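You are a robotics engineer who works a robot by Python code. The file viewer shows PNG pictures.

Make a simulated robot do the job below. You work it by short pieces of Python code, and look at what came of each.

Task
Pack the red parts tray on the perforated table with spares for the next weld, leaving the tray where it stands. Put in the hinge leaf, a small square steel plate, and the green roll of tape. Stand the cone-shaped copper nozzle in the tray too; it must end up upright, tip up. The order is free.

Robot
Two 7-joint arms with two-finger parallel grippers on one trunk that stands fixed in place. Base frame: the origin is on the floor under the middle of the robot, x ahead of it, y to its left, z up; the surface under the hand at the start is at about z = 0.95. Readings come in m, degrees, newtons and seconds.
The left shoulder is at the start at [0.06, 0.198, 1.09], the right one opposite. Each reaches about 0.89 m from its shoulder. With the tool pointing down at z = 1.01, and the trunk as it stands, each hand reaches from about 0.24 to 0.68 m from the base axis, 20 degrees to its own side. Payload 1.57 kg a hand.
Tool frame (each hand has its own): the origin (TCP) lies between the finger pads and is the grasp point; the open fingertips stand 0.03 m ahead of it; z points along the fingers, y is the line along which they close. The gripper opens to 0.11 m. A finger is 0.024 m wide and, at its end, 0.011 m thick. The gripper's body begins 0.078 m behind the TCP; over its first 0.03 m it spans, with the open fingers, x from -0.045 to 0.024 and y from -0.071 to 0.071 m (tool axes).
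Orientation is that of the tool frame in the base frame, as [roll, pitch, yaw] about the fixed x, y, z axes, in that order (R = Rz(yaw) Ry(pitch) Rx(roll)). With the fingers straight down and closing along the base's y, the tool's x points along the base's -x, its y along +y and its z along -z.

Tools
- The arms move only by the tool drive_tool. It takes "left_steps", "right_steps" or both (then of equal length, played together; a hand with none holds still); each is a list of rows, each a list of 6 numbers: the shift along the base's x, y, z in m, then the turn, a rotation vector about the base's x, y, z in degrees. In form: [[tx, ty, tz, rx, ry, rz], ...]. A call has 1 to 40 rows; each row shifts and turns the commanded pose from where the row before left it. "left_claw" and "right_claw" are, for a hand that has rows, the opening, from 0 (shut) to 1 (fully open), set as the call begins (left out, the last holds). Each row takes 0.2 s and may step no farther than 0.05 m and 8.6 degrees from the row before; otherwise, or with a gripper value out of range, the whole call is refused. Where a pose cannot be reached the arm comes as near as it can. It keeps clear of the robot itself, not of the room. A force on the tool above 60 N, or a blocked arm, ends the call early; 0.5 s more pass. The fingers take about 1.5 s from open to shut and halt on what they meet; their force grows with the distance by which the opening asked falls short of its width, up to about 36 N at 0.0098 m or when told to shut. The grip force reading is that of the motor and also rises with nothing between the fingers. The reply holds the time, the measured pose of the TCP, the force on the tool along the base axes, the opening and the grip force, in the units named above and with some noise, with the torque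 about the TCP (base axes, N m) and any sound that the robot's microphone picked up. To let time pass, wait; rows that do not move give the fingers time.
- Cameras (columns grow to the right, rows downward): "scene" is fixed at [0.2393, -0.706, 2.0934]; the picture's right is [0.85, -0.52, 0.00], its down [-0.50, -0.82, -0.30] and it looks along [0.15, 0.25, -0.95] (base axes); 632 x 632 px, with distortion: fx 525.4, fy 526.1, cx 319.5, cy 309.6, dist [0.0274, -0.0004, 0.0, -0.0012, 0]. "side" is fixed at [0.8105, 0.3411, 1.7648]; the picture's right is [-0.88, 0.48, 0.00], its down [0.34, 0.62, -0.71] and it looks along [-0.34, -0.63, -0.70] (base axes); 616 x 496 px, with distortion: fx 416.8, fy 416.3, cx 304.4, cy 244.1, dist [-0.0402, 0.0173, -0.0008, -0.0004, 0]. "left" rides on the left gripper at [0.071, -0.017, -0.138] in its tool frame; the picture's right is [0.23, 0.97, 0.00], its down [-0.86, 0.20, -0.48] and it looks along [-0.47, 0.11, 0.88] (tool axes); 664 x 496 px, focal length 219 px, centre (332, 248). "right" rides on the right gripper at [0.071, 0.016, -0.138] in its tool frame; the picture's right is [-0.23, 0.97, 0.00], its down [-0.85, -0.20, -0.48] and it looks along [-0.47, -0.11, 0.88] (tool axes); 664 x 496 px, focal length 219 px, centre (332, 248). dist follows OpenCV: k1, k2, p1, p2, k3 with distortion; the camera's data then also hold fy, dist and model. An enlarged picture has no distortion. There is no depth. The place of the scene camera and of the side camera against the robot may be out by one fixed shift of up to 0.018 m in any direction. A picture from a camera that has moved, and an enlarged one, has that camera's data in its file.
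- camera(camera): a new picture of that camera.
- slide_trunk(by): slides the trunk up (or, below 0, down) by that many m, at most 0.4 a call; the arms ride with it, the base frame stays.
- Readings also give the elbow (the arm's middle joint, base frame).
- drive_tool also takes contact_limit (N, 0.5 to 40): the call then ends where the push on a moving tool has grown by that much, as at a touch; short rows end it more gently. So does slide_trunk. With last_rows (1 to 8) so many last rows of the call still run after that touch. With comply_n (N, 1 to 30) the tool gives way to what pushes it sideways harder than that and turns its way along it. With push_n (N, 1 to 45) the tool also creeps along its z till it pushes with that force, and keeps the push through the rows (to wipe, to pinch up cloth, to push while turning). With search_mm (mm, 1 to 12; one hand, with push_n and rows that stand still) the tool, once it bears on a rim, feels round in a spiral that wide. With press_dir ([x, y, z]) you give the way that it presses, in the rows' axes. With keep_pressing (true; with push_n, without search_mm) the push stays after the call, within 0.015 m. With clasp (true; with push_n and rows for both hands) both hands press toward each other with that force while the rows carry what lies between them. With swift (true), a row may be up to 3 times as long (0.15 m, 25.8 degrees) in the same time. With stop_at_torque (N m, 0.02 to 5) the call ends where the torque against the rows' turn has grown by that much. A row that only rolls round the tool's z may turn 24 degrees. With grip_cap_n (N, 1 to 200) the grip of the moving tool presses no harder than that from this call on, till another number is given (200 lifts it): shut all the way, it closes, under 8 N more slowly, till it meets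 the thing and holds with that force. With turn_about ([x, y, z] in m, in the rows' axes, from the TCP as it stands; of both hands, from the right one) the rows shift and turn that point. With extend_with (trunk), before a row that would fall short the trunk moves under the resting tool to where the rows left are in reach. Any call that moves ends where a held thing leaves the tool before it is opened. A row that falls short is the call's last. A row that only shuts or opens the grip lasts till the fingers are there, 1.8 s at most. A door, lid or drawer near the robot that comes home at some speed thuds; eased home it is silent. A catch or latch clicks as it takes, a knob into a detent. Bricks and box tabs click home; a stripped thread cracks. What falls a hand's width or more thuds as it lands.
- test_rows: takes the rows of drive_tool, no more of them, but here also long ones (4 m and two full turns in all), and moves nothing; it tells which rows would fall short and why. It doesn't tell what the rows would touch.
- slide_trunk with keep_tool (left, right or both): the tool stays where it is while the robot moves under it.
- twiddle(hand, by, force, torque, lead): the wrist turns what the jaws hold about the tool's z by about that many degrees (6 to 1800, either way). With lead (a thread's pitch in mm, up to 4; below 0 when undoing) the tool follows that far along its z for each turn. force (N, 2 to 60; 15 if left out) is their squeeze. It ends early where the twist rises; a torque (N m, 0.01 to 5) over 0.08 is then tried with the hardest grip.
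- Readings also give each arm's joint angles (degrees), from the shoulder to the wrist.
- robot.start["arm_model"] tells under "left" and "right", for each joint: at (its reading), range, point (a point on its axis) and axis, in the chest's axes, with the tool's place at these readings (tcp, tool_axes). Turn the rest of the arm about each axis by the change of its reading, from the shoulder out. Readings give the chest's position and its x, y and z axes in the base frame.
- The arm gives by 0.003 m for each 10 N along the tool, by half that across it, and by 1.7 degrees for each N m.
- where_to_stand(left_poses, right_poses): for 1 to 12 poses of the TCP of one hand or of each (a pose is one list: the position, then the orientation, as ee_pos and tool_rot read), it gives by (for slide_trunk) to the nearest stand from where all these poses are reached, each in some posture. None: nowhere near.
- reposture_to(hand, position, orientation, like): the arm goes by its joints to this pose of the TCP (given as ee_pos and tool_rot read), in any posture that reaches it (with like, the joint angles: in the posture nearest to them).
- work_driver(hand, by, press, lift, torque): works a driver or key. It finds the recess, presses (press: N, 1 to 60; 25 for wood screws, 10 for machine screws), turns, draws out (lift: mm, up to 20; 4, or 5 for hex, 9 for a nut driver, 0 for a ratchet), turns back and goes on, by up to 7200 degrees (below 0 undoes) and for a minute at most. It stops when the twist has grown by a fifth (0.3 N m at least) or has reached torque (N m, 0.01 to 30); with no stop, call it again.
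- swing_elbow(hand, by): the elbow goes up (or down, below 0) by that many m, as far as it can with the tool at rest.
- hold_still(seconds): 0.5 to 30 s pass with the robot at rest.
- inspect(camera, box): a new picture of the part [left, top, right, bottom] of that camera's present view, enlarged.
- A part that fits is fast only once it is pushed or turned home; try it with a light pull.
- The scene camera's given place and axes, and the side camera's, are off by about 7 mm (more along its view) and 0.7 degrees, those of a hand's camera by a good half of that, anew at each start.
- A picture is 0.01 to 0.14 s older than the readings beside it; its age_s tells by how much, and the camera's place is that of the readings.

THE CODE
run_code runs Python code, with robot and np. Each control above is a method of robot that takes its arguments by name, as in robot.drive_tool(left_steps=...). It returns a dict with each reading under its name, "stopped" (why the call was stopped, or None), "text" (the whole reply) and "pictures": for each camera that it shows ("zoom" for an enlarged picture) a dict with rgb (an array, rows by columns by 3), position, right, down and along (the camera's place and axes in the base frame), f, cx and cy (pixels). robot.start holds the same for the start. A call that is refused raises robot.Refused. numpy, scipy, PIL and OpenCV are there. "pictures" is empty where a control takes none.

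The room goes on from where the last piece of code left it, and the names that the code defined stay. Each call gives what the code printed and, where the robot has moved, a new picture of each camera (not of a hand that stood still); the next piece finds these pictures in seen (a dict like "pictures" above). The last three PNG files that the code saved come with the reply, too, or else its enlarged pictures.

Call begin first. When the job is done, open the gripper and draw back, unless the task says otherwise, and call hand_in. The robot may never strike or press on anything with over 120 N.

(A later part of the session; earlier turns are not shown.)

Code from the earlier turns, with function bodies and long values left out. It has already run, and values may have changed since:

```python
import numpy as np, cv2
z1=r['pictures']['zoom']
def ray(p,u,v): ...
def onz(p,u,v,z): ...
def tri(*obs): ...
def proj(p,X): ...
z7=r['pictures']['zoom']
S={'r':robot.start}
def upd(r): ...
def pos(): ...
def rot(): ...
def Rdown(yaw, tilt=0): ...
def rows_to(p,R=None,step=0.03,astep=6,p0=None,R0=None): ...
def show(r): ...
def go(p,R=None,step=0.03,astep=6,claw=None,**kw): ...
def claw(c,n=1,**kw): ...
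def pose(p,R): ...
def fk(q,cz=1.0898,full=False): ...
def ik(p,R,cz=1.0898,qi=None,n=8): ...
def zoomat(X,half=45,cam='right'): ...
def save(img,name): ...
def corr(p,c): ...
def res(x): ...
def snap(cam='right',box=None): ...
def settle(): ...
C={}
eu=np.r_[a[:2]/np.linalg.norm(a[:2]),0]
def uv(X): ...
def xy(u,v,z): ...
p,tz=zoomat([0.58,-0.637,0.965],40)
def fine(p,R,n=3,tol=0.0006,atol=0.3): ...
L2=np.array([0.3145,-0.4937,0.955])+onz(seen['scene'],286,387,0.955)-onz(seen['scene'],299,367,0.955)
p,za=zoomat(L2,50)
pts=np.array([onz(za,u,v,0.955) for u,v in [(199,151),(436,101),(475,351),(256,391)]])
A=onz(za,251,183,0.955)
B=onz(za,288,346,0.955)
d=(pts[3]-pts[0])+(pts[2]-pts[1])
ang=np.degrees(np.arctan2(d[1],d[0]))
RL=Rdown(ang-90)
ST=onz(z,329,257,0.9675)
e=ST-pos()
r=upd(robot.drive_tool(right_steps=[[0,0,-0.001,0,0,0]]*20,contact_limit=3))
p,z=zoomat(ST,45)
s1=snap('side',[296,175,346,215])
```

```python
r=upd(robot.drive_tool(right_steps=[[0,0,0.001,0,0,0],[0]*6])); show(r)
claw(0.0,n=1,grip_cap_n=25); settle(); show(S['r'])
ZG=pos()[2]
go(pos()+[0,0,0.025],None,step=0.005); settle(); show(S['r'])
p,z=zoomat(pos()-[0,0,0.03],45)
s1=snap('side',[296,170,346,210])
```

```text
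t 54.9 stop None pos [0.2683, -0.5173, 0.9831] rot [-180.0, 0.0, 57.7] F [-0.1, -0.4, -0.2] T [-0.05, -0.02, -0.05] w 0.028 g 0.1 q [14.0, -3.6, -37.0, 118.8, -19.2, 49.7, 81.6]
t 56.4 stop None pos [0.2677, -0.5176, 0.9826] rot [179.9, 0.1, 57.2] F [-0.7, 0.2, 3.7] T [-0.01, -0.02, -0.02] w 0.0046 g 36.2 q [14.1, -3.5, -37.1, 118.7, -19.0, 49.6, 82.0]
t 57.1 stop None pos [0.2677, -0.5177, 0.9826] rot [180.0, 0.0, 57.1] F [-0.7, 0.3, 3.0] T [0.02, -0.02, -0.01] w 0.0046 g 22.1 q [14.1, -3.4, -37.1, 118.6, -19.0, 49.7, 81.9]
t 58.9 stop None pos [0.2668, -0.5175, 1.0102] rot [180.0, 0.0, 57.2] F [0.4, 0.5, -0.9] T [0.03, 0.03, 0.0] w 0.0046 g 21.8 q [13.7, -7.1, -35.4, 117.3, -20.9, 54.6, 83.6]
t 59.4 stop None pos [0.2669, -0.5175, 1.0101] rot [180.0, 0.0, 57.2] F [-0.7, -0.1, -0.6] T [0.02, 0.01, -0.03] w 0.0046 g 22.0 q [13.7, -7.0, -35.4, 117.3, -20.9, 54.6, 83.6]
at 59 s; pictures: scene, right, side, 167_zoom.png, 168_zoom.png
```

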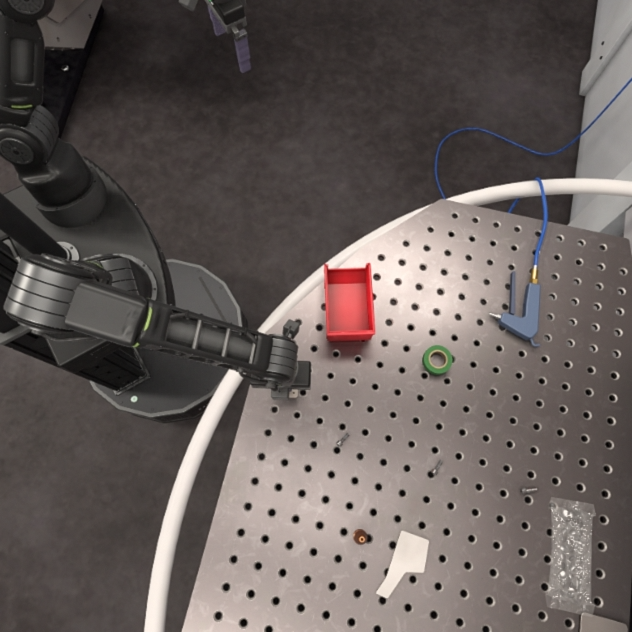

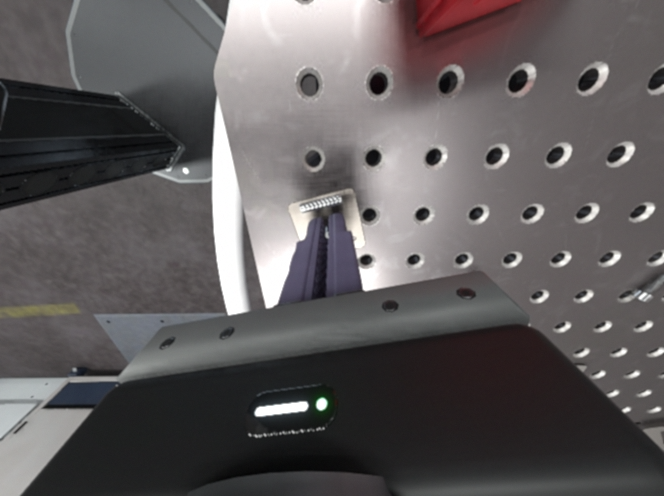

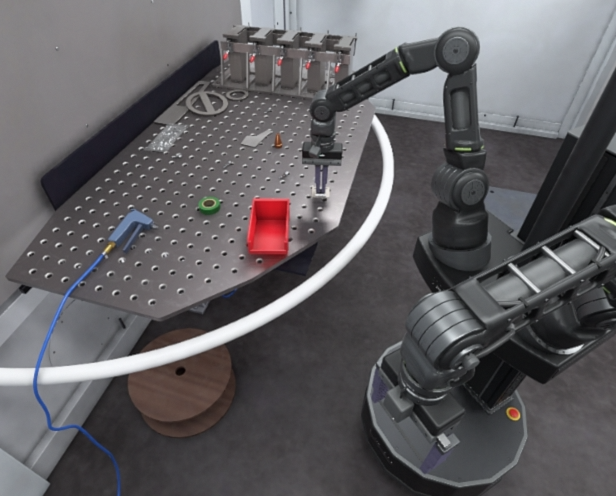

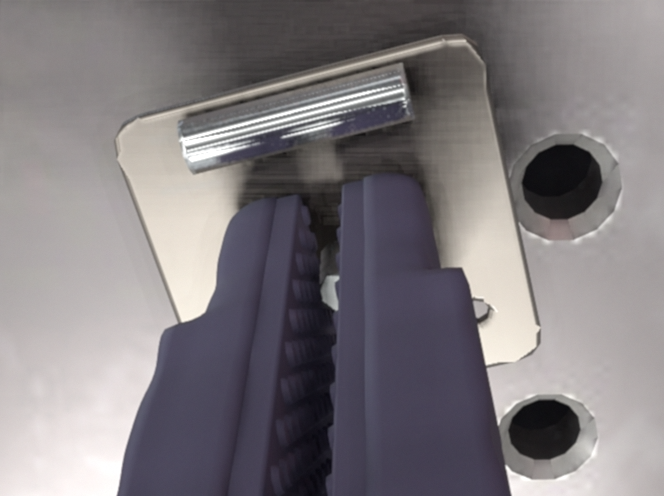

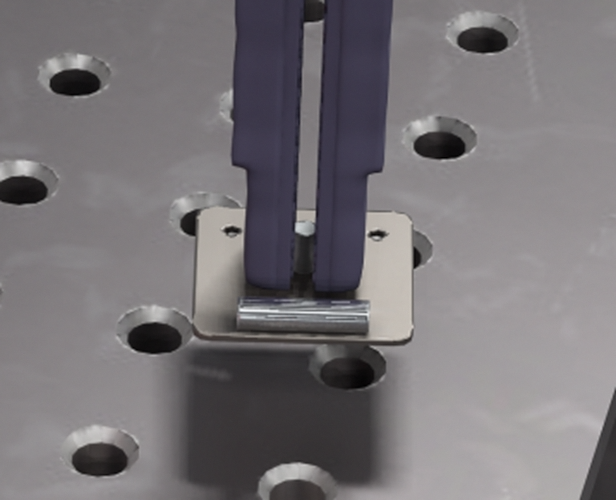

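```python
zl=pos()[2]-(ZG-0.955)
pts=np.array([onz(z,u,v,zl) for u,v in [(110,126),(478,27),(545,354)]])
loc=(pts-pos())@rot().as_matrix(); print(loc)
d=loc[1]-loc[0]; print(np.degrees(np.arctan2(d[0],d[1]))); d=loc[1]-loc[2]; print(np.degrees(np.arctan2(-d[1],d[0])))
go([pos()[0],pos()[1],1.09],None,step=0.02)
RT=Rdown(-29.8)
P=xy(0.036,-0.012,1.09)
go(P,RT,step=0.02,astep=6); fine(P,RT)
p,z=zoomat(xy(0.06,0,0.97),100)
def overlay(z,pts,name,col=(0,255,255)):
    im=z['rgb'].copy()
    for u,v in proj(z,np.array(pts)): cv2.drawMarker(im,(int(round(u)),int(round(v))),col,cv2.MARKER_CROSS,10,1)
    save(im,name)
overlay(z,[v[0] for v in C.values()],'o.png')
```

```text
[[ 0.0273 -0.0256  0.0276]
 [ 0.0285  0.0276  0.0276]
 [-0.0234  0.028   0.0276]]
1.36422363369938
0.5442897821061438
t 60.7 stop None pos [0.2674, -0.517, 1.0896] rot [180.0, 0.0, 57.2] F [0.1, -0.5, -0.7] T [0.0, 0.01, 0.0] w 0.0046 g 22.4 q [12.7, -13.8, -29.8, 110.1, -22.9, 69.3, 86.1]
t 64.4 stop None pos [0.4495, -0.4586, 1.0889] rot [179.9, 0.3, 150.2] F [0.1, -0.3, -1.9] T [-0.03, -0.01, 0.03] w 0.0046 g 21.6 q [4.1, 10.6, -23.5, 90.2, -14.3, 71.0, 6.5]
t 66.3 stop None pos [0.4498, -0.4587, 1.0895] rot [179.8, 0.1, 150.2] F [0.1, 0.7, 0.6] T [-0.04, 0.03, -0.01] w 0.0046 g 21.5 q [4.1, 10.8, -23.4, 89.7, -14.1, 71.4, 6.5]
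at 66 s; pictures: scene, right, side, o.png
```

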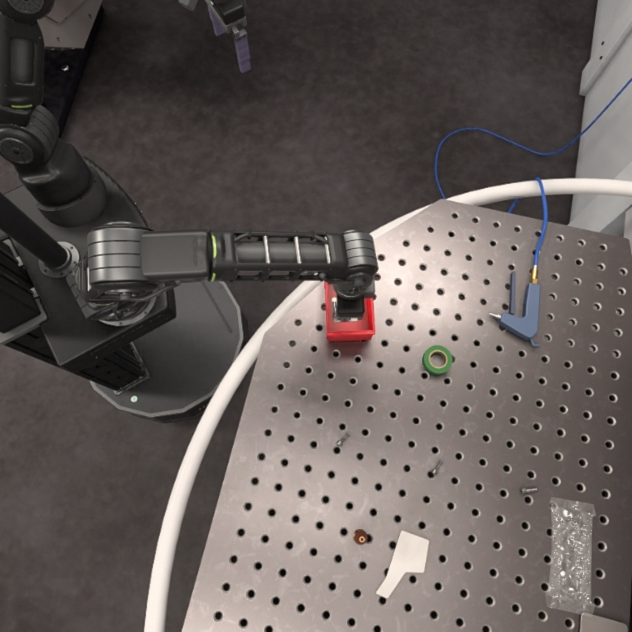

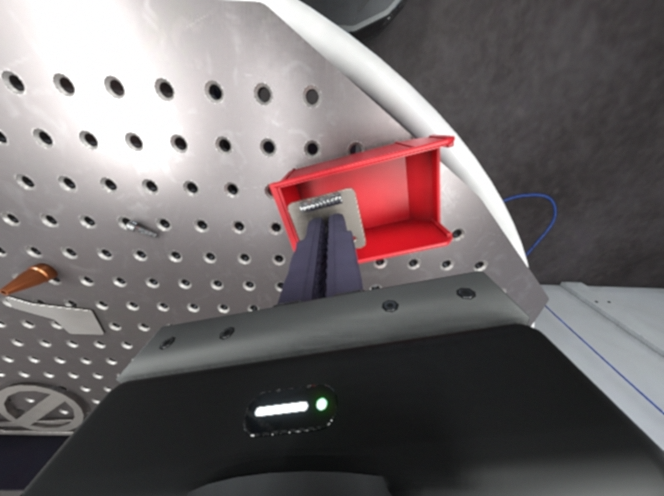

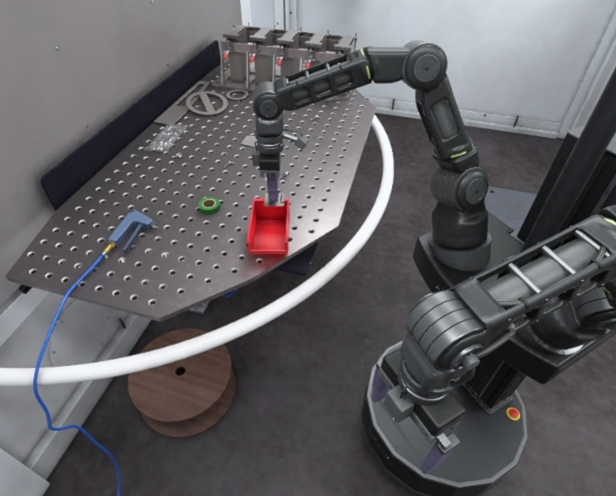

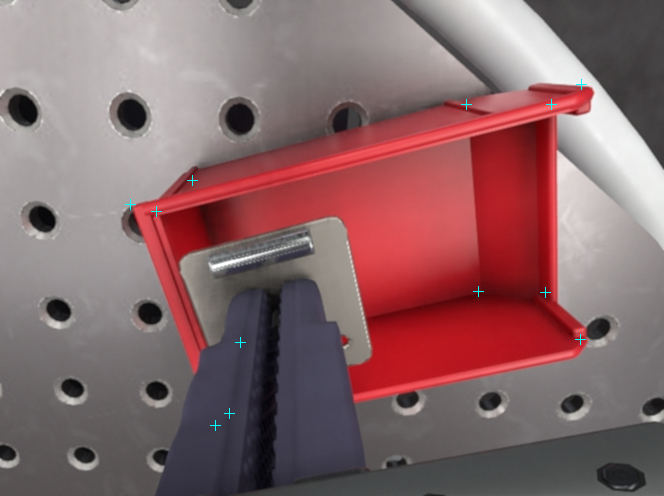

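```python
go(xy(0.036,-0.012,0.995),RT,step=0.005,contact_limit=4)
print(uv(pos()))
p,z=zoomat(pos()-[0,0,0.03],60)
s1=snap('side',[238,180,308,250])
```

```text
t 70.6 stop None pos [0.4483, -0.4568, 0.9937] rot [179.8, 0.1, 150.2] F [-0.7, 0.8, -0.1] T [0.0, -0.01, 0.02] w 0.0046 g 22.2 q [7.8, 16.8, -24.2, 98.1, -12.3, 56.6, 5.2]
[ 0.0369 -0.014   0.9937]
at 71 s; pictures: scene, right, side, 180_zoom.png, 181_zoom.png
```

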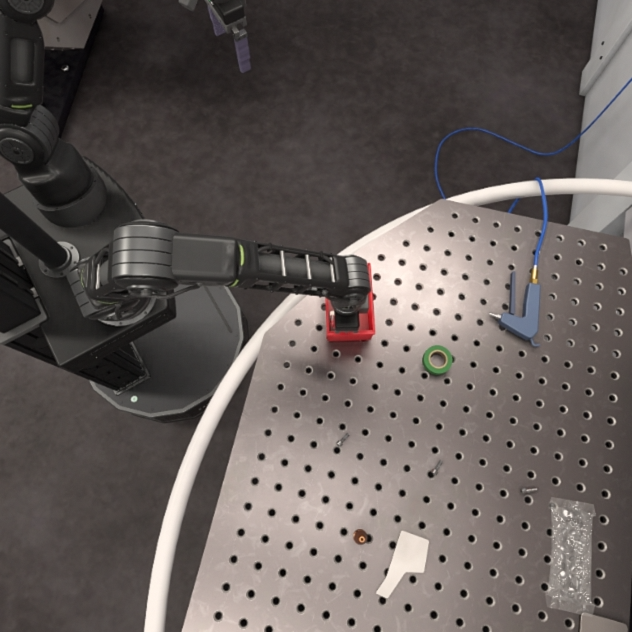

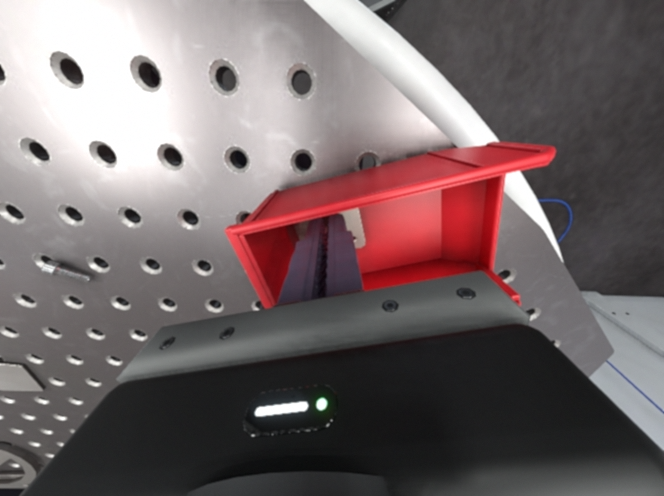

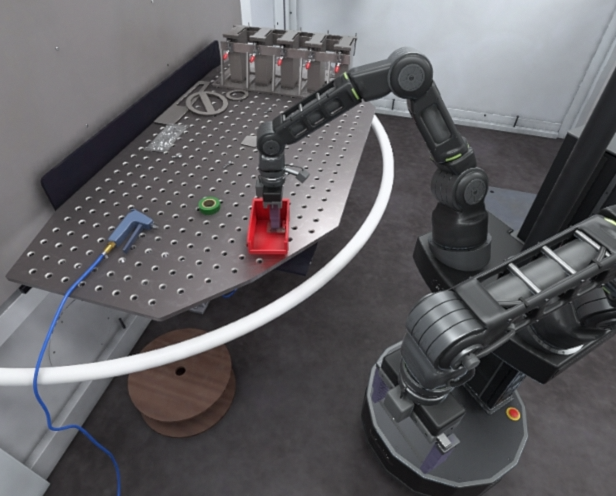

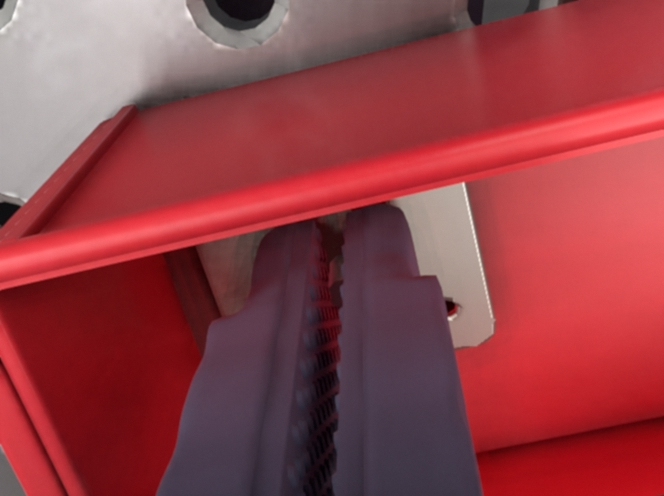

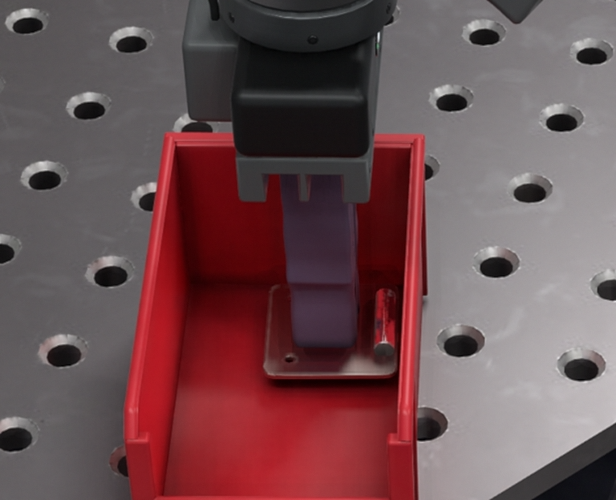

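```python
go(xy(0.031,-0.0155,0.990),None,step=0.002,contact_limit=3); print(uv(pos()))
r=upd(robot.drive_tool(right_steps=[[0,0,-0.0008,0,0,0]]*14,contact_limit=3)); show(r); print(uv(pos()))
s1=snap('side',[238,180,308,250])
```

```text
t 71.7 stop None pos [0.4453, -0.4635, 0.9903] rot [-179.7, 0.0, 150.2] F [0.7, 0.1, 0.0] T [0.0, -0.01, -0.02] w 0.0046 g 23.0 q [8.2, 16.9, -24.5, 98.4, -12.6, 56.1, 4.8]
[ 0.0296 -0.0133  0.9903]
t 74.1 stop stopped in row 9 (right hand): the force on the tool changed by as much as was asked; the commanded pose now lies on the row's line, as far along as the tool got pos [0.4464, -0.4625, 0.9854] rot [-179.7, 0.0, 150.2] F [0.0, 0.2, 0.9] T [0.03, -0.02, 0.01] w 0.0046 g 22.1 q [8.5, 17.4, -24.4, 98.4, -12.4, 55.6, 4.7]
[ 0.031  -0.0128  0.9854]
at 74 s; pictures: scene, right, side, 185_zoom.png
```

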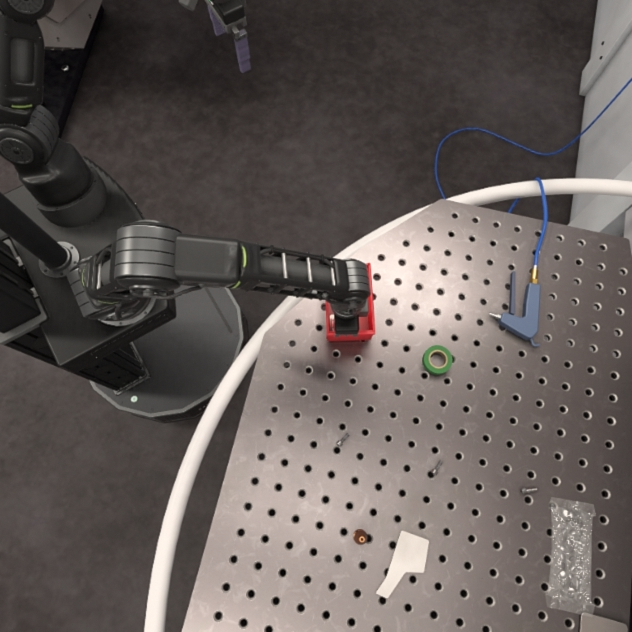

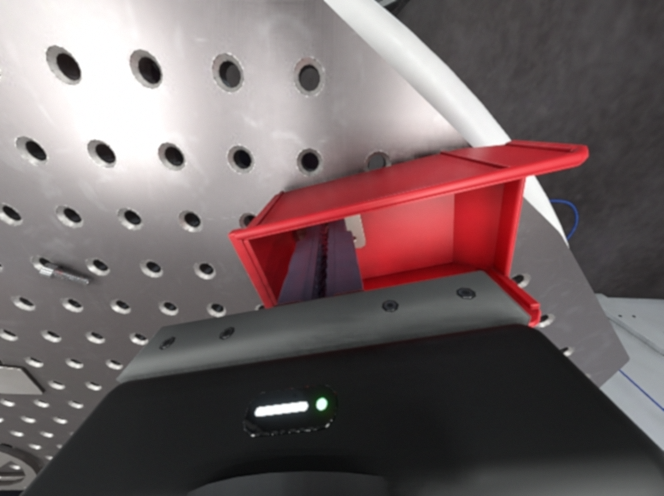

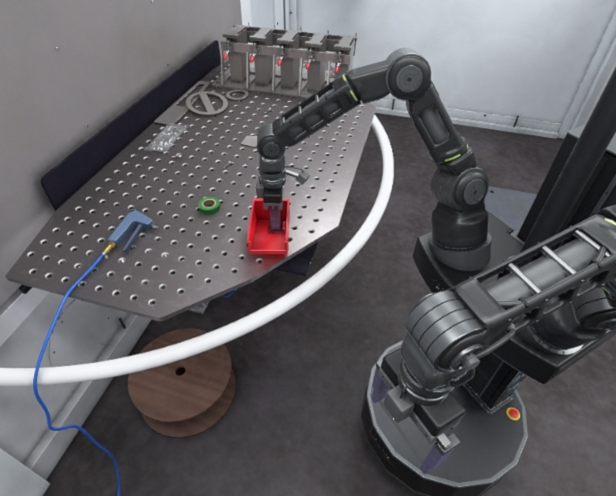

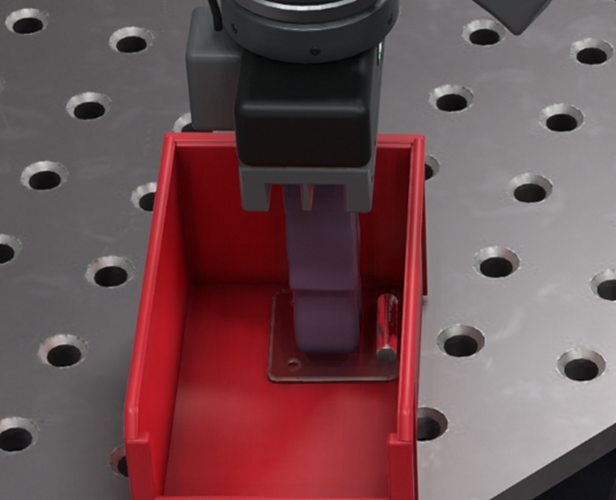

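```python
claw(0.145,n=1); settle(); show(S['r'])
go(pos()+[0,0,0.02],None,step=0.005,contact_limit=4)
go([pos()[0],pos()[1],1.10],None,step=0.015)
p,z=zoomat(xy(0.06,0,0.97),100); overlay(z,[v[0] for v in C.values()],'o.png')
TP=tri((tz,360,267),(z7,328,306)); print(TP, onz(tz,360,267,0.972), onz(z7,328,306,0.972)-onz(z1,174,528,0.9675)+[0.314,-0.4939,0.9675])
for yaw,tilt in [(-38,-22),(-38,-25),(-38,-28)]:
    R=Rdown(yaw,tilt); zt=R.as_matrix()[:,2]
    G=np.array([0.582,-0.636,0.957])-zt*0.024
    rows=rows_to(G-zt*0.07+[0,0,0.03],R); rows+=rows_to(G,None,p0=G-zt*0.07+[0,0,0.03])
    print(tilt,G,robot.test_rows(right_steps=rows)['text'])
```

```text
t 74.8 stop None pos [0.4466, -0.4626, 0.9854] rot [-179.7, -0.1, 150.2] F [-0.2, 0.2, 0.4] T [0.0, -0.02, 0.01] w 0.0158 g 0.0 q [8.5, 17.5, -24.4, 98.3, -12.3, 55.7, 4.7]
t 75.3 stop None pos [0.4465, -0.4626, 0.9854] rot [-179.7, -0.1, 150.2] F [-1.2, 0.2, 0.4] T [0.02, -0.02, 0.01] w 0.0158 g 0.1 q [8.5, 17.5, -24.4, 98.3, -12.3, 55.7, 4.7]
t 76.7 stop None pos [0.4445, -0.4627, 1.0064] rot [-179.7, -0.1, 150.1] F [-1.1, 0.0, 0.5] T [0.0, -0.04, -0.02] w 0.0158 g 0.1 q [7.7, 15.7, -24.4, 97.4, -12.9, 58.5, 5.1]
t 78.5 stop None pos [0.4466, -0.4638, 1.0995] rot [-179.7, 0.0, 150.2] F [0.5, 0.2, -0.1] T [0.0, 0.0, 0.02] w 0.0158 g 0.0 q [4.3, 10.2, -23.2, 88.5, -14.7, 73.3, 6.2]
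(array([ 0.5809, -0.6379,  0.9733]), [0.0006, 0.0006]) [ 0.5806 -0.6387  0.972 ] [ 0.5813 -0.6369  0.972 ]
-22 [ 0.5749 -0.6305  0.9793] every row is in reach
-25 [ 0.574  -0.6298  0.9788] every row is in reach
-28 [ 0.5731 -0.6291  0.9782] every row is in reach
at 78 s; pictures: scene, right, side, o.png
```

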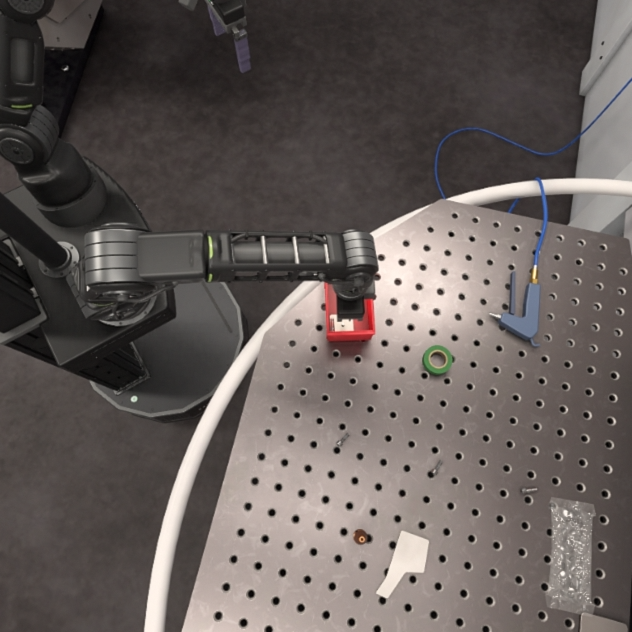

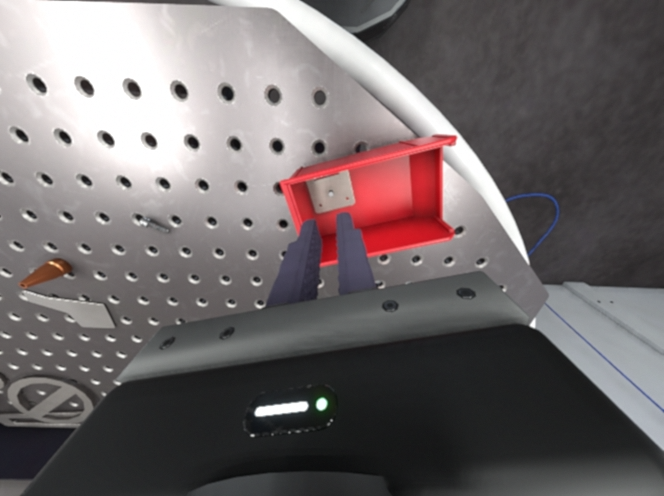

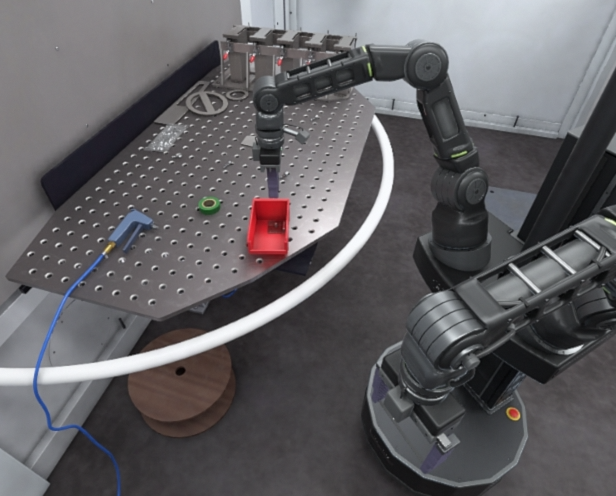

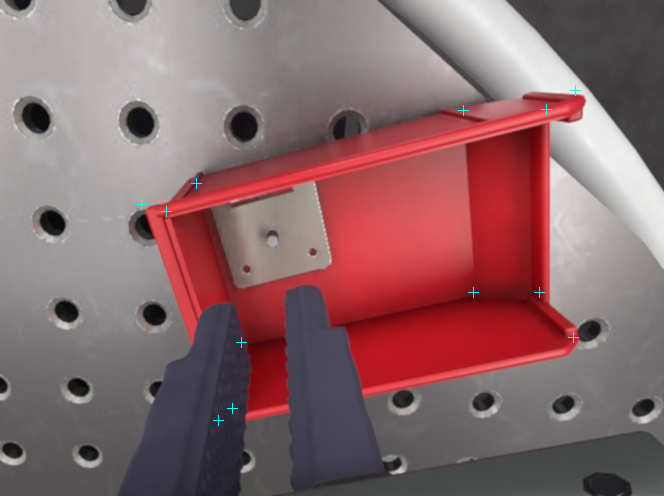

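```python
RP=Rdown(-38,-24); zt=RP.as_matrix()[:,2]
TPc=np.array([0.581,-0.638,0.9595])
G=TPc-zt*0.026
go(G-zt*0.05+[0,0,0.06],RP,claw=0.9)
go(G-zt*0.05,RP,step=0.015); settle()
p,z=zoomat(TPc,55)
im=z['rgb'].copy()
def circ(c,r,n=24): return [np.array(c)+[r*np.cos(a),r*np.sin(a),0] for a in np.linspace(0,2*np.pi,n,endpoint=False)]
overlay(z,circ([0.581,-0.638,0.972],0.031),'o.png')
```

```text
t 80.4 stop None pos [0.5539, -0.6175, 1.0873] rot [179.7, 23.7, 142.0] F [0.3, -0.6, 0.3] T [-0.05, -0.02, -0.01] w 0.0993 g 0.1 q [18.0, 26.5, -24.3, 66.9, -4.6, 52.1, -0.5]
t 81.8 stop None pos [0.5582, -0.6197, 1.0306] rot [-179.8, 24.3, 142.3] F [0.2, 0.1, 0.0] T [-0.03, 0.03, -0.03] w 0.0993 g 0.0 q [19.6, 29.6, -24.0, 71.7, -4.0, 43.7, -0.6]
at 82 s; pictures: scene, right, side, o.png
```

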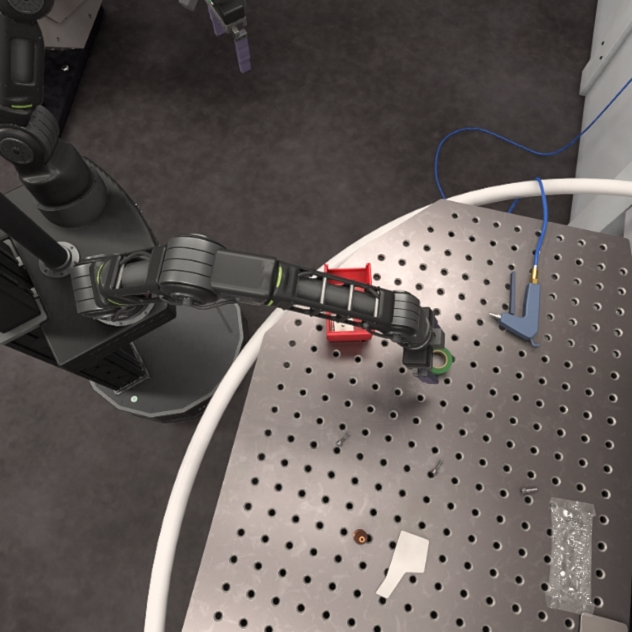

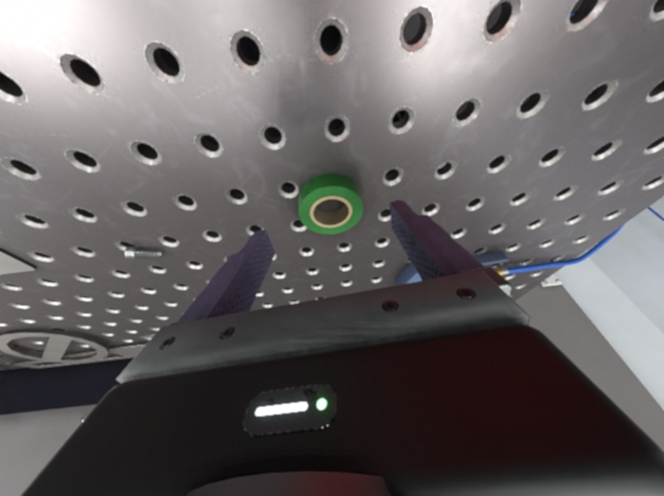

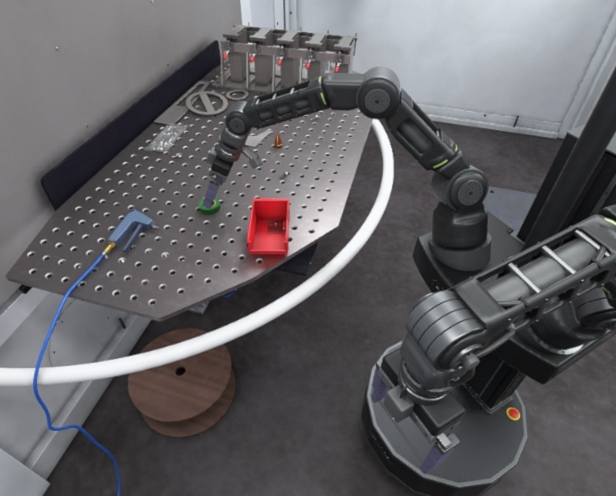

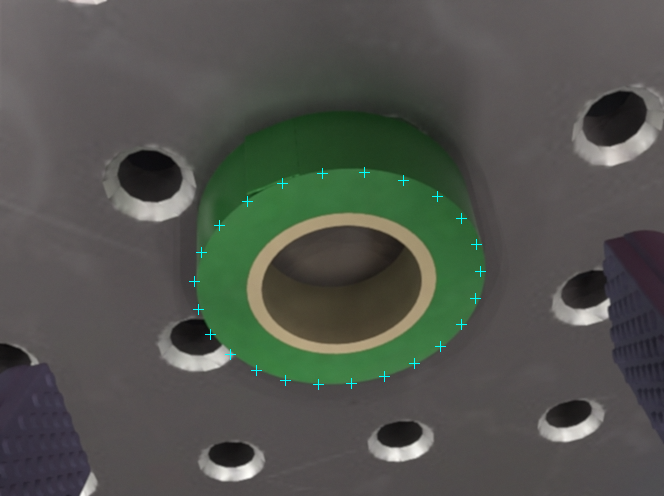

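```python
G=np.array([0.581,-0.6373,0.9598])-zt*0.026
go(G-zt*0.008,RP,step=0.005,contact_limit=4)
r=go(G,RP,step=0.002,contact_limit=4); print(G,pos()-G)
claw(0.0,n=1,grip_cap_n=18); settle(); show(S['r'])
ZG=pos()[2]; PG=pos(); RG_=rot()
go(pos()+[0,0,0.03]-0.01*np.array([0.79,-0.62,0]),None,step=0.005); settle()
p,z=zoomat(pos()+zt*0.026,55)
s1=snap('side',[180,170,240,220])
```

```text
t 84.5 stop None pos [0.5702, -0.6292, 0.9894] rot [179.8, 24.0, 142.0] F [0.0, 0.9, 0.5] T [-0.01, -0.03, -0.03] w 0.0993 g 0.0 q [23.0, 35.1, -22.4, 68.6, -1.6, 41.1, -2.0]
t 85.7 stop None pos [0.5712, -0.629, 0.9833] rot [-180.0, 23.9, 141.7] F [0.2, -0.1, -0.4] T [-0.04, 0.0, 0.02] w 0.0993 g 0.1 q [22.9, 36.2, -22.7, 68.0, -1.7, 40.9, -1.3]
[ 0.5727 -0.6308  0.9836] [-0.0015  0.0018 -0.0003]
t 87.8 stop None pos [0.5713, -0.6291, 0.9837] rot [179.9, 23.9, 141.7] F [1.5, 0.1, 0.7] T [-0.01, -0.03, 0.01] w 0.0608 g 16.4 q [23.0, 36.2, -22.6, 67.8, -1.6, 41.1, -1.4]
t 88.3 stop None pos [0.5713, -0.6293, 0.9837] rot [179.9, 23.7, 141.7] F [0.3, 0.6, 1.5] T [-0.02, -0.03, -0.01] w 0.0608 g 16.3 q [23.1, 36.3, -22.5, 67.6, -1.6, 41.2, -1.5]
t 90.0 stop None pos [0.5658, -0.6236, 1.0151] rot [179.9, 23.7, 141.7] F [-0.6, -0.3, -0.6] T [-0.02, -0.04, 0.01] w 0.0608 g 16.0 q [20.9, 32.4, -23.4, 69.5, -2.9, 43.5, -0.6]
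at 91 s; pictures: scene, right, side, 210_zoom.png, 211_zoom.png
```

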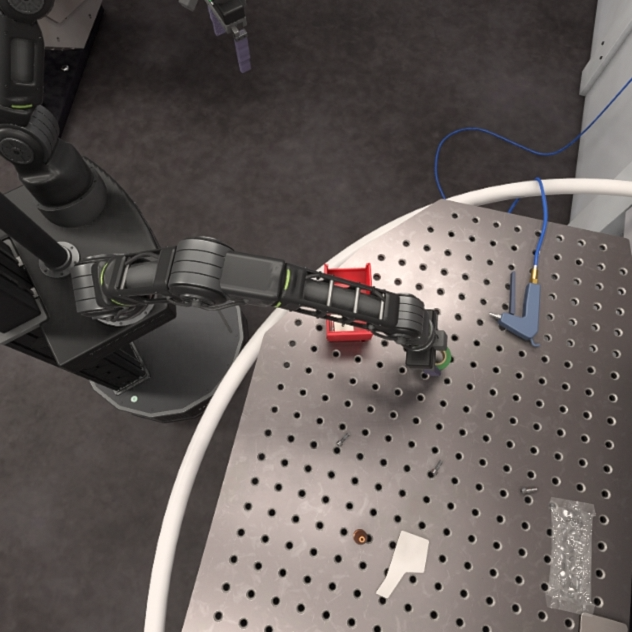

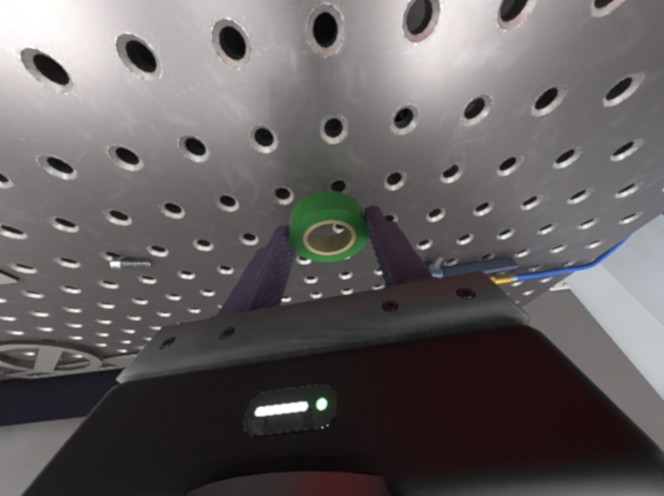

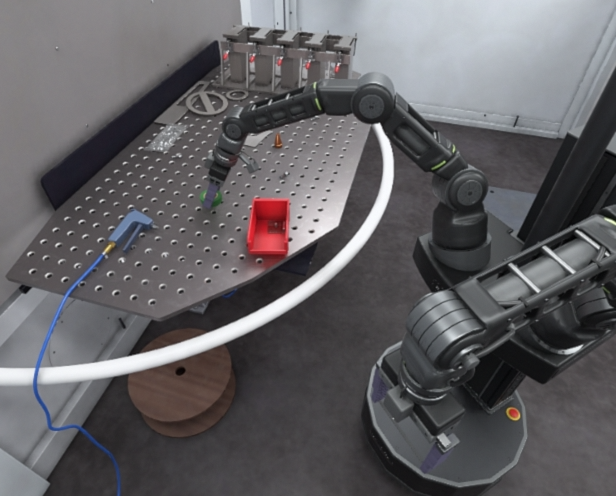

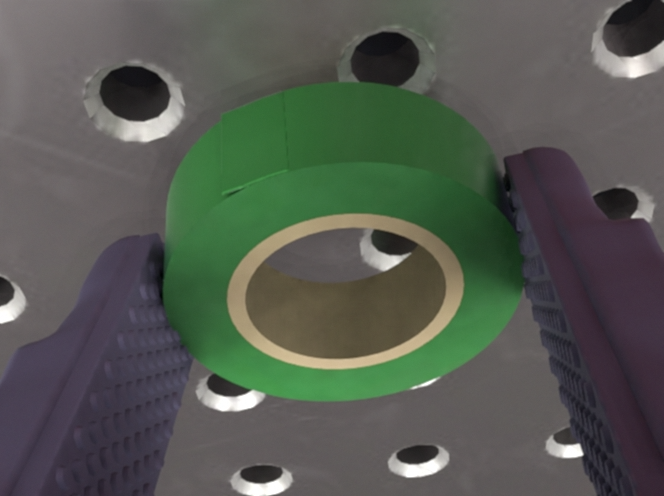

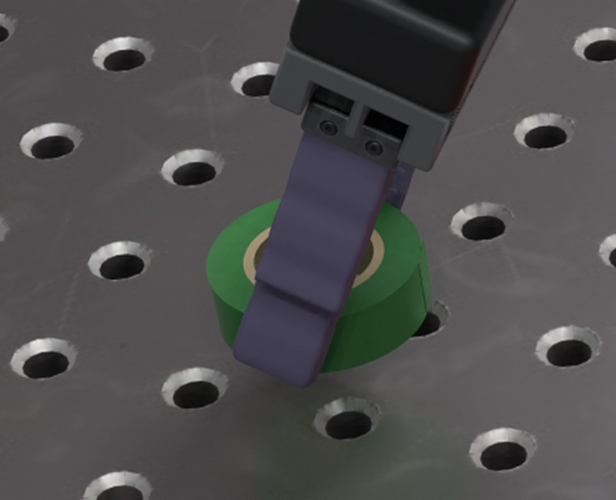

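```python
D=np.array([0.325,-0.545,0]); 
up=pos()+[-0.03,0.02,0.075]
rows=rows_to(up)+rows_to([D[0],D[1],1.09],None,p0=up)+rows_to([D[0],D[1],ZG],None,p0=[D[0],D[1],1.09])
t=robot.test_rows(right_steps=rows)['text']; print(t)
if 'every row' in t:
    go(up,RG_,step=0.02); go([D[0],D[1],1.09],RG_,step=0.025)
    go([D[0],D[1],ZG+0.012],RG_,step=0.015)
    r=upd(robot.drive_tool(right_steps=[[0,0,-0.001,0,0,0]]*18,contact_limit=3)); show(r)
s1=snap('side',[275,165,335,215])
```

```text
every row is in reach
t 92.0 stop None pos [0.5355, -0.6033, 1.0878] rot [179.9, 23.7, 141.7] F [-0.4, 0.5, -1.3] T [-0.03, 0.03, -0.03] w 0.0608 g 16.3 q [14.9, 21.3, -25.6, 75.1, -7.8, 49.3, 2.1]
t 94.2 stop None pos [0.3257, -0.5433, 1.091] rot [179.9, 23.7, 141.7] F [0.1, -0.4, 0.2] T [-0.01, -0.01, -0.02] w 0.0608 g 15.9 q [14.2, -19.9, -26.6, 120.1, -29.7, 42.7, 8.2]
t 96.0 stop None pos [0.3252, -0.5471, 0.9943] rot [179.9, 23.7, 141.7] F [0.9, 1.0, -0.2] T [0.02, 0.03, 0.0] w 0.0608 g 15.9 q [15.1, -9.4, -34.6, 127.0, -27.5, 23.9, 5.2]
t 99.4 stop stopped in row 15 (right hand): the force on the tool changed by as much as was asked; the commanded pose now lies on the row's line, as far along as the tool got pos [0.3241, -0.5479, 0.984] rot [-180.0, 23.7, 141.7] F [-0.2, 0.3, 0.3] T [-0.02, -0.03, 0.01] w 0.0608 g 16.2 q [15.2, -7.9, -35.4, 127.7, -26.8, 21.6, 4.6]
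at 99 s; pictures: scene, right, side, 218_zoom.png
```

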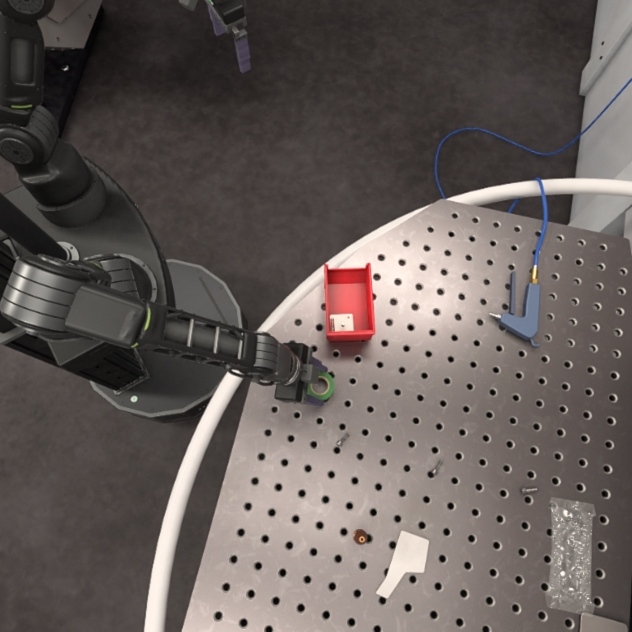

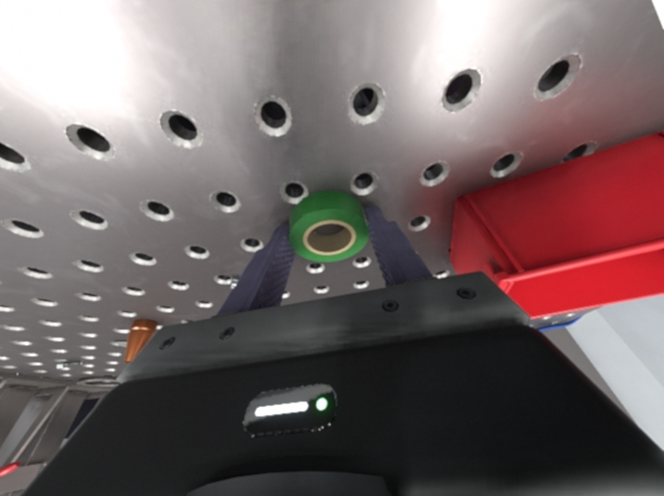

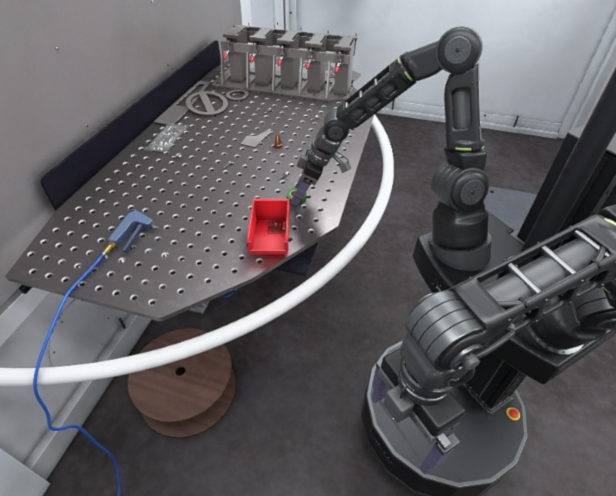

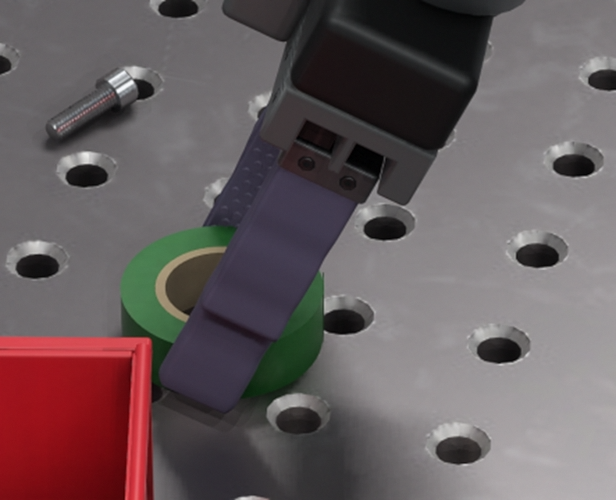

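```python
TC=pos()+(np.array([0.581,-0.6375,0.972])-PG); print(TC)
claw(0.8); settle()
go(pos()-zt*0.05+[0,0,0.01],None,step=0.012)
W=TC-eu*0.0215
go([W[0],W[1],1.04],RT,claw=0.265,step=0.015,astep=5)
go([W[0],W[1],1.018],RT,step=0.01); fine([W[0],W[1],1.018],RT)
p,z=zoomat(TC,55); overlay(z,circ(TC,0.031),'o.png')
```

```text
[ 0.3338 -0.5561  0.9723]
t 100.3 stop None pos [0.3244, -0.548, 0.984] rot [-180.0, 23.6, 141.7] F [0.3, 0.5, 0.1] T [-0.02, 0.01, -0.01] w 0.0875 g 0.1 q [15.2, -7.8, -35.5, 127.6, -26.7, 21.7, 4.6]
t 102.3 stop None pos [0.3074, -0.5334, 1.041] rot [-180.0, 23.7, 141.7] F [0.3, 0.3, 0.1] T [-0.02, 0.0, -0.02] w 0.0875 g 0.0 q [17.2, -19.2, -28.6, 128.1, -31.7, 33.4, 8.5]
t 103.9 stop None pos [0.322, -0.5748, 1.0383] rot [-179.9, 0.1, 150.5] F [-0.8, -0.3, 0.7] T [-0.01, 0.01, -0.01] w 0.0528 g 0.0 q [13.5, 6.3, -38.4, 97.3, -9.6, 62.1, -18.5]
t 105.2 stop None pos [0.3236, -0.5744, 1.0179] rot [180.0, 0.0, 150.2] F [0.1, -0.2, -0.7] T [0.01, -0.02, 0.01] w 0.0287 g 0.1 q [14.8, 8.6, -38.6, 98.3, -7.8, 59.0, -19.5]
t 106.8 stop None pos [0.3233, -0.5744, 1.0183] rot [-179.9, 0.0, 150.3] F [0.5, -0.3, -1.1] T [-0.02, 0.01, 0.0] w 0.0287 g 0.1 q [14.8, 8.5, -38.6, 98.5, -7.9, 58.9, -19.4]
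at 107 s; pictures: scene, right, side, o.png
```

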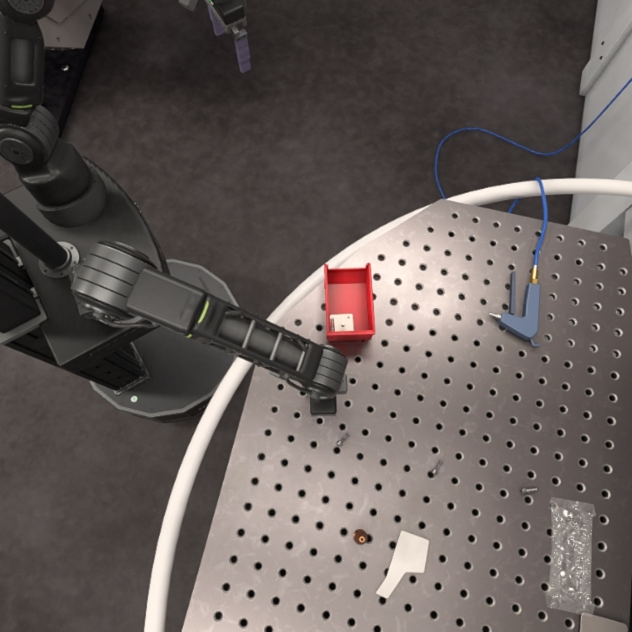

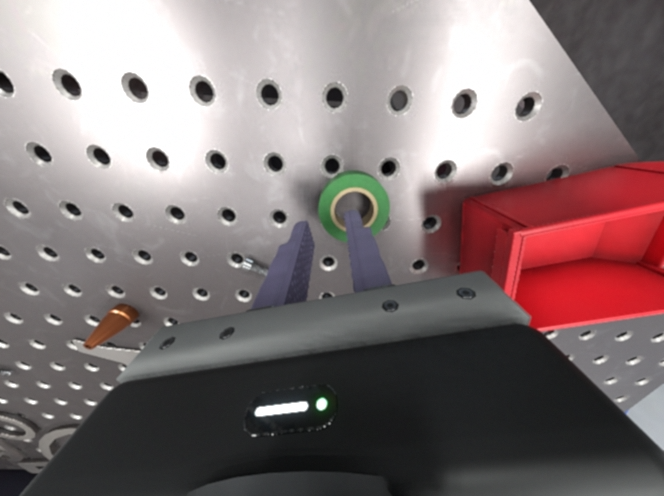

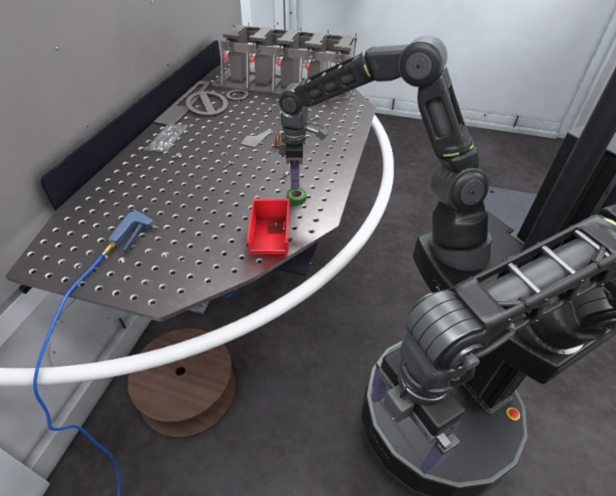

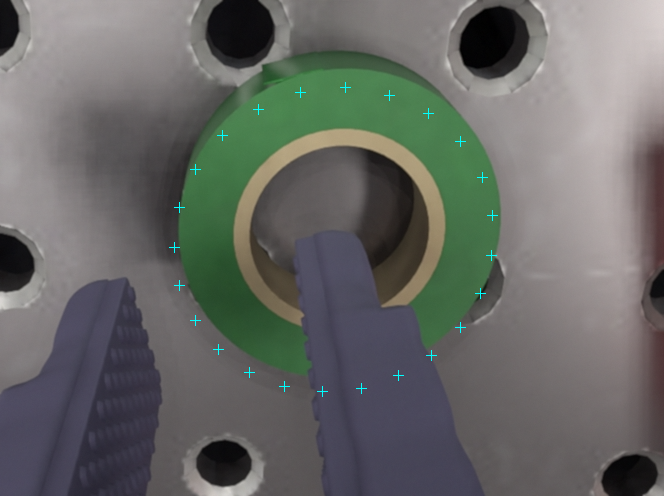

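```python
def fitc(z,px,h):
    P=np.array([onz(z,u,v,h)[:2] for u,v in px]); A=np.c_[2*P,np.ones(len(P))]; s=np.linalg.lstsq(A,(P**2).sum(1),rcond=None)[0]
    return np.r_[s[:2],h],np.sqrt(s[2]+s[:2]@s[:2])
for h in [0.969,0.972]:
    print(fitc(z,[(342,68),(500,215),(179,238),(300,375),(450,332)],h),fitc(z,[(344,128),(445,222),(234,235),(298,323),(410,300)],h))
TC=fitc(z,[(344,128),(445,222),(234,235),(298,323),(410,300)],0.971)[0]
W=TC-eu*0.0215
go([W[0],W[1],1.005],RT,step=0.005); fine([W[0],W[1],1.005],RT)
r=upd(robot.drive_tool(right_steps=[[0,0,-0.002,0,0,0]]*9+[[0]*6],contact_limit=3)); show(r); print(pos()-W)
p,z=zoomat(TC,55)
s1=snap('side',[270,170,325,215])
```

```text
(array([ 0.3333, -0.5537,  0.969 ]), np.float64(0.03161670724747145)) (array([ 0.333 , -0.5535,  0.969 ]), np.float64(0.020648517601441346))
(array([ 0.3323, -0.5532,  0.972 ]), np.float64(0.031107819213135057)) (array([ 0.3321, -0.553 ,  0.972 ]), np.float64(0.020316168522451886))
t 107.7 stop None pos [0.323, -0.5722, 1.0039] rot [180.0, -0.1, 149.8] F [-0.1, -0.1, 0.6] T [0.02, 0.0, 0.0] w 0.0287 g 0.0 q [15.2, 9.3, -38.6, 100.0, -7.4, 56.8, -19.2]
t 109.2 stop None pos [0.3224, -0.5727, 1.0043] rot [180.0, 0.2, 150.3] F [0.5, 0.2, 0.1] T [0.03, -0.02, 0.01] w 0.0287 g 0.0 q [15.1, 8.8, -38.5, 100.5, -7.7, 56.5, -19.5]
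t 111.5 stop None pos [0.3222, -0.5711, 0.9867] rot [180.0, 0.2, 150.3] F [0.3, -0.4, -0.6] T [0.04, 0.0, 0.01] w 0.0287 g 0.0 q [16.2, 10.7, -38.5, 101.5, -6.2, 53.6, -20.5]
[0.0005 0.0007 0.0157]
at 112 s; pictures: scene, right, side, 237_zoom.png, 238_zoom.png
```

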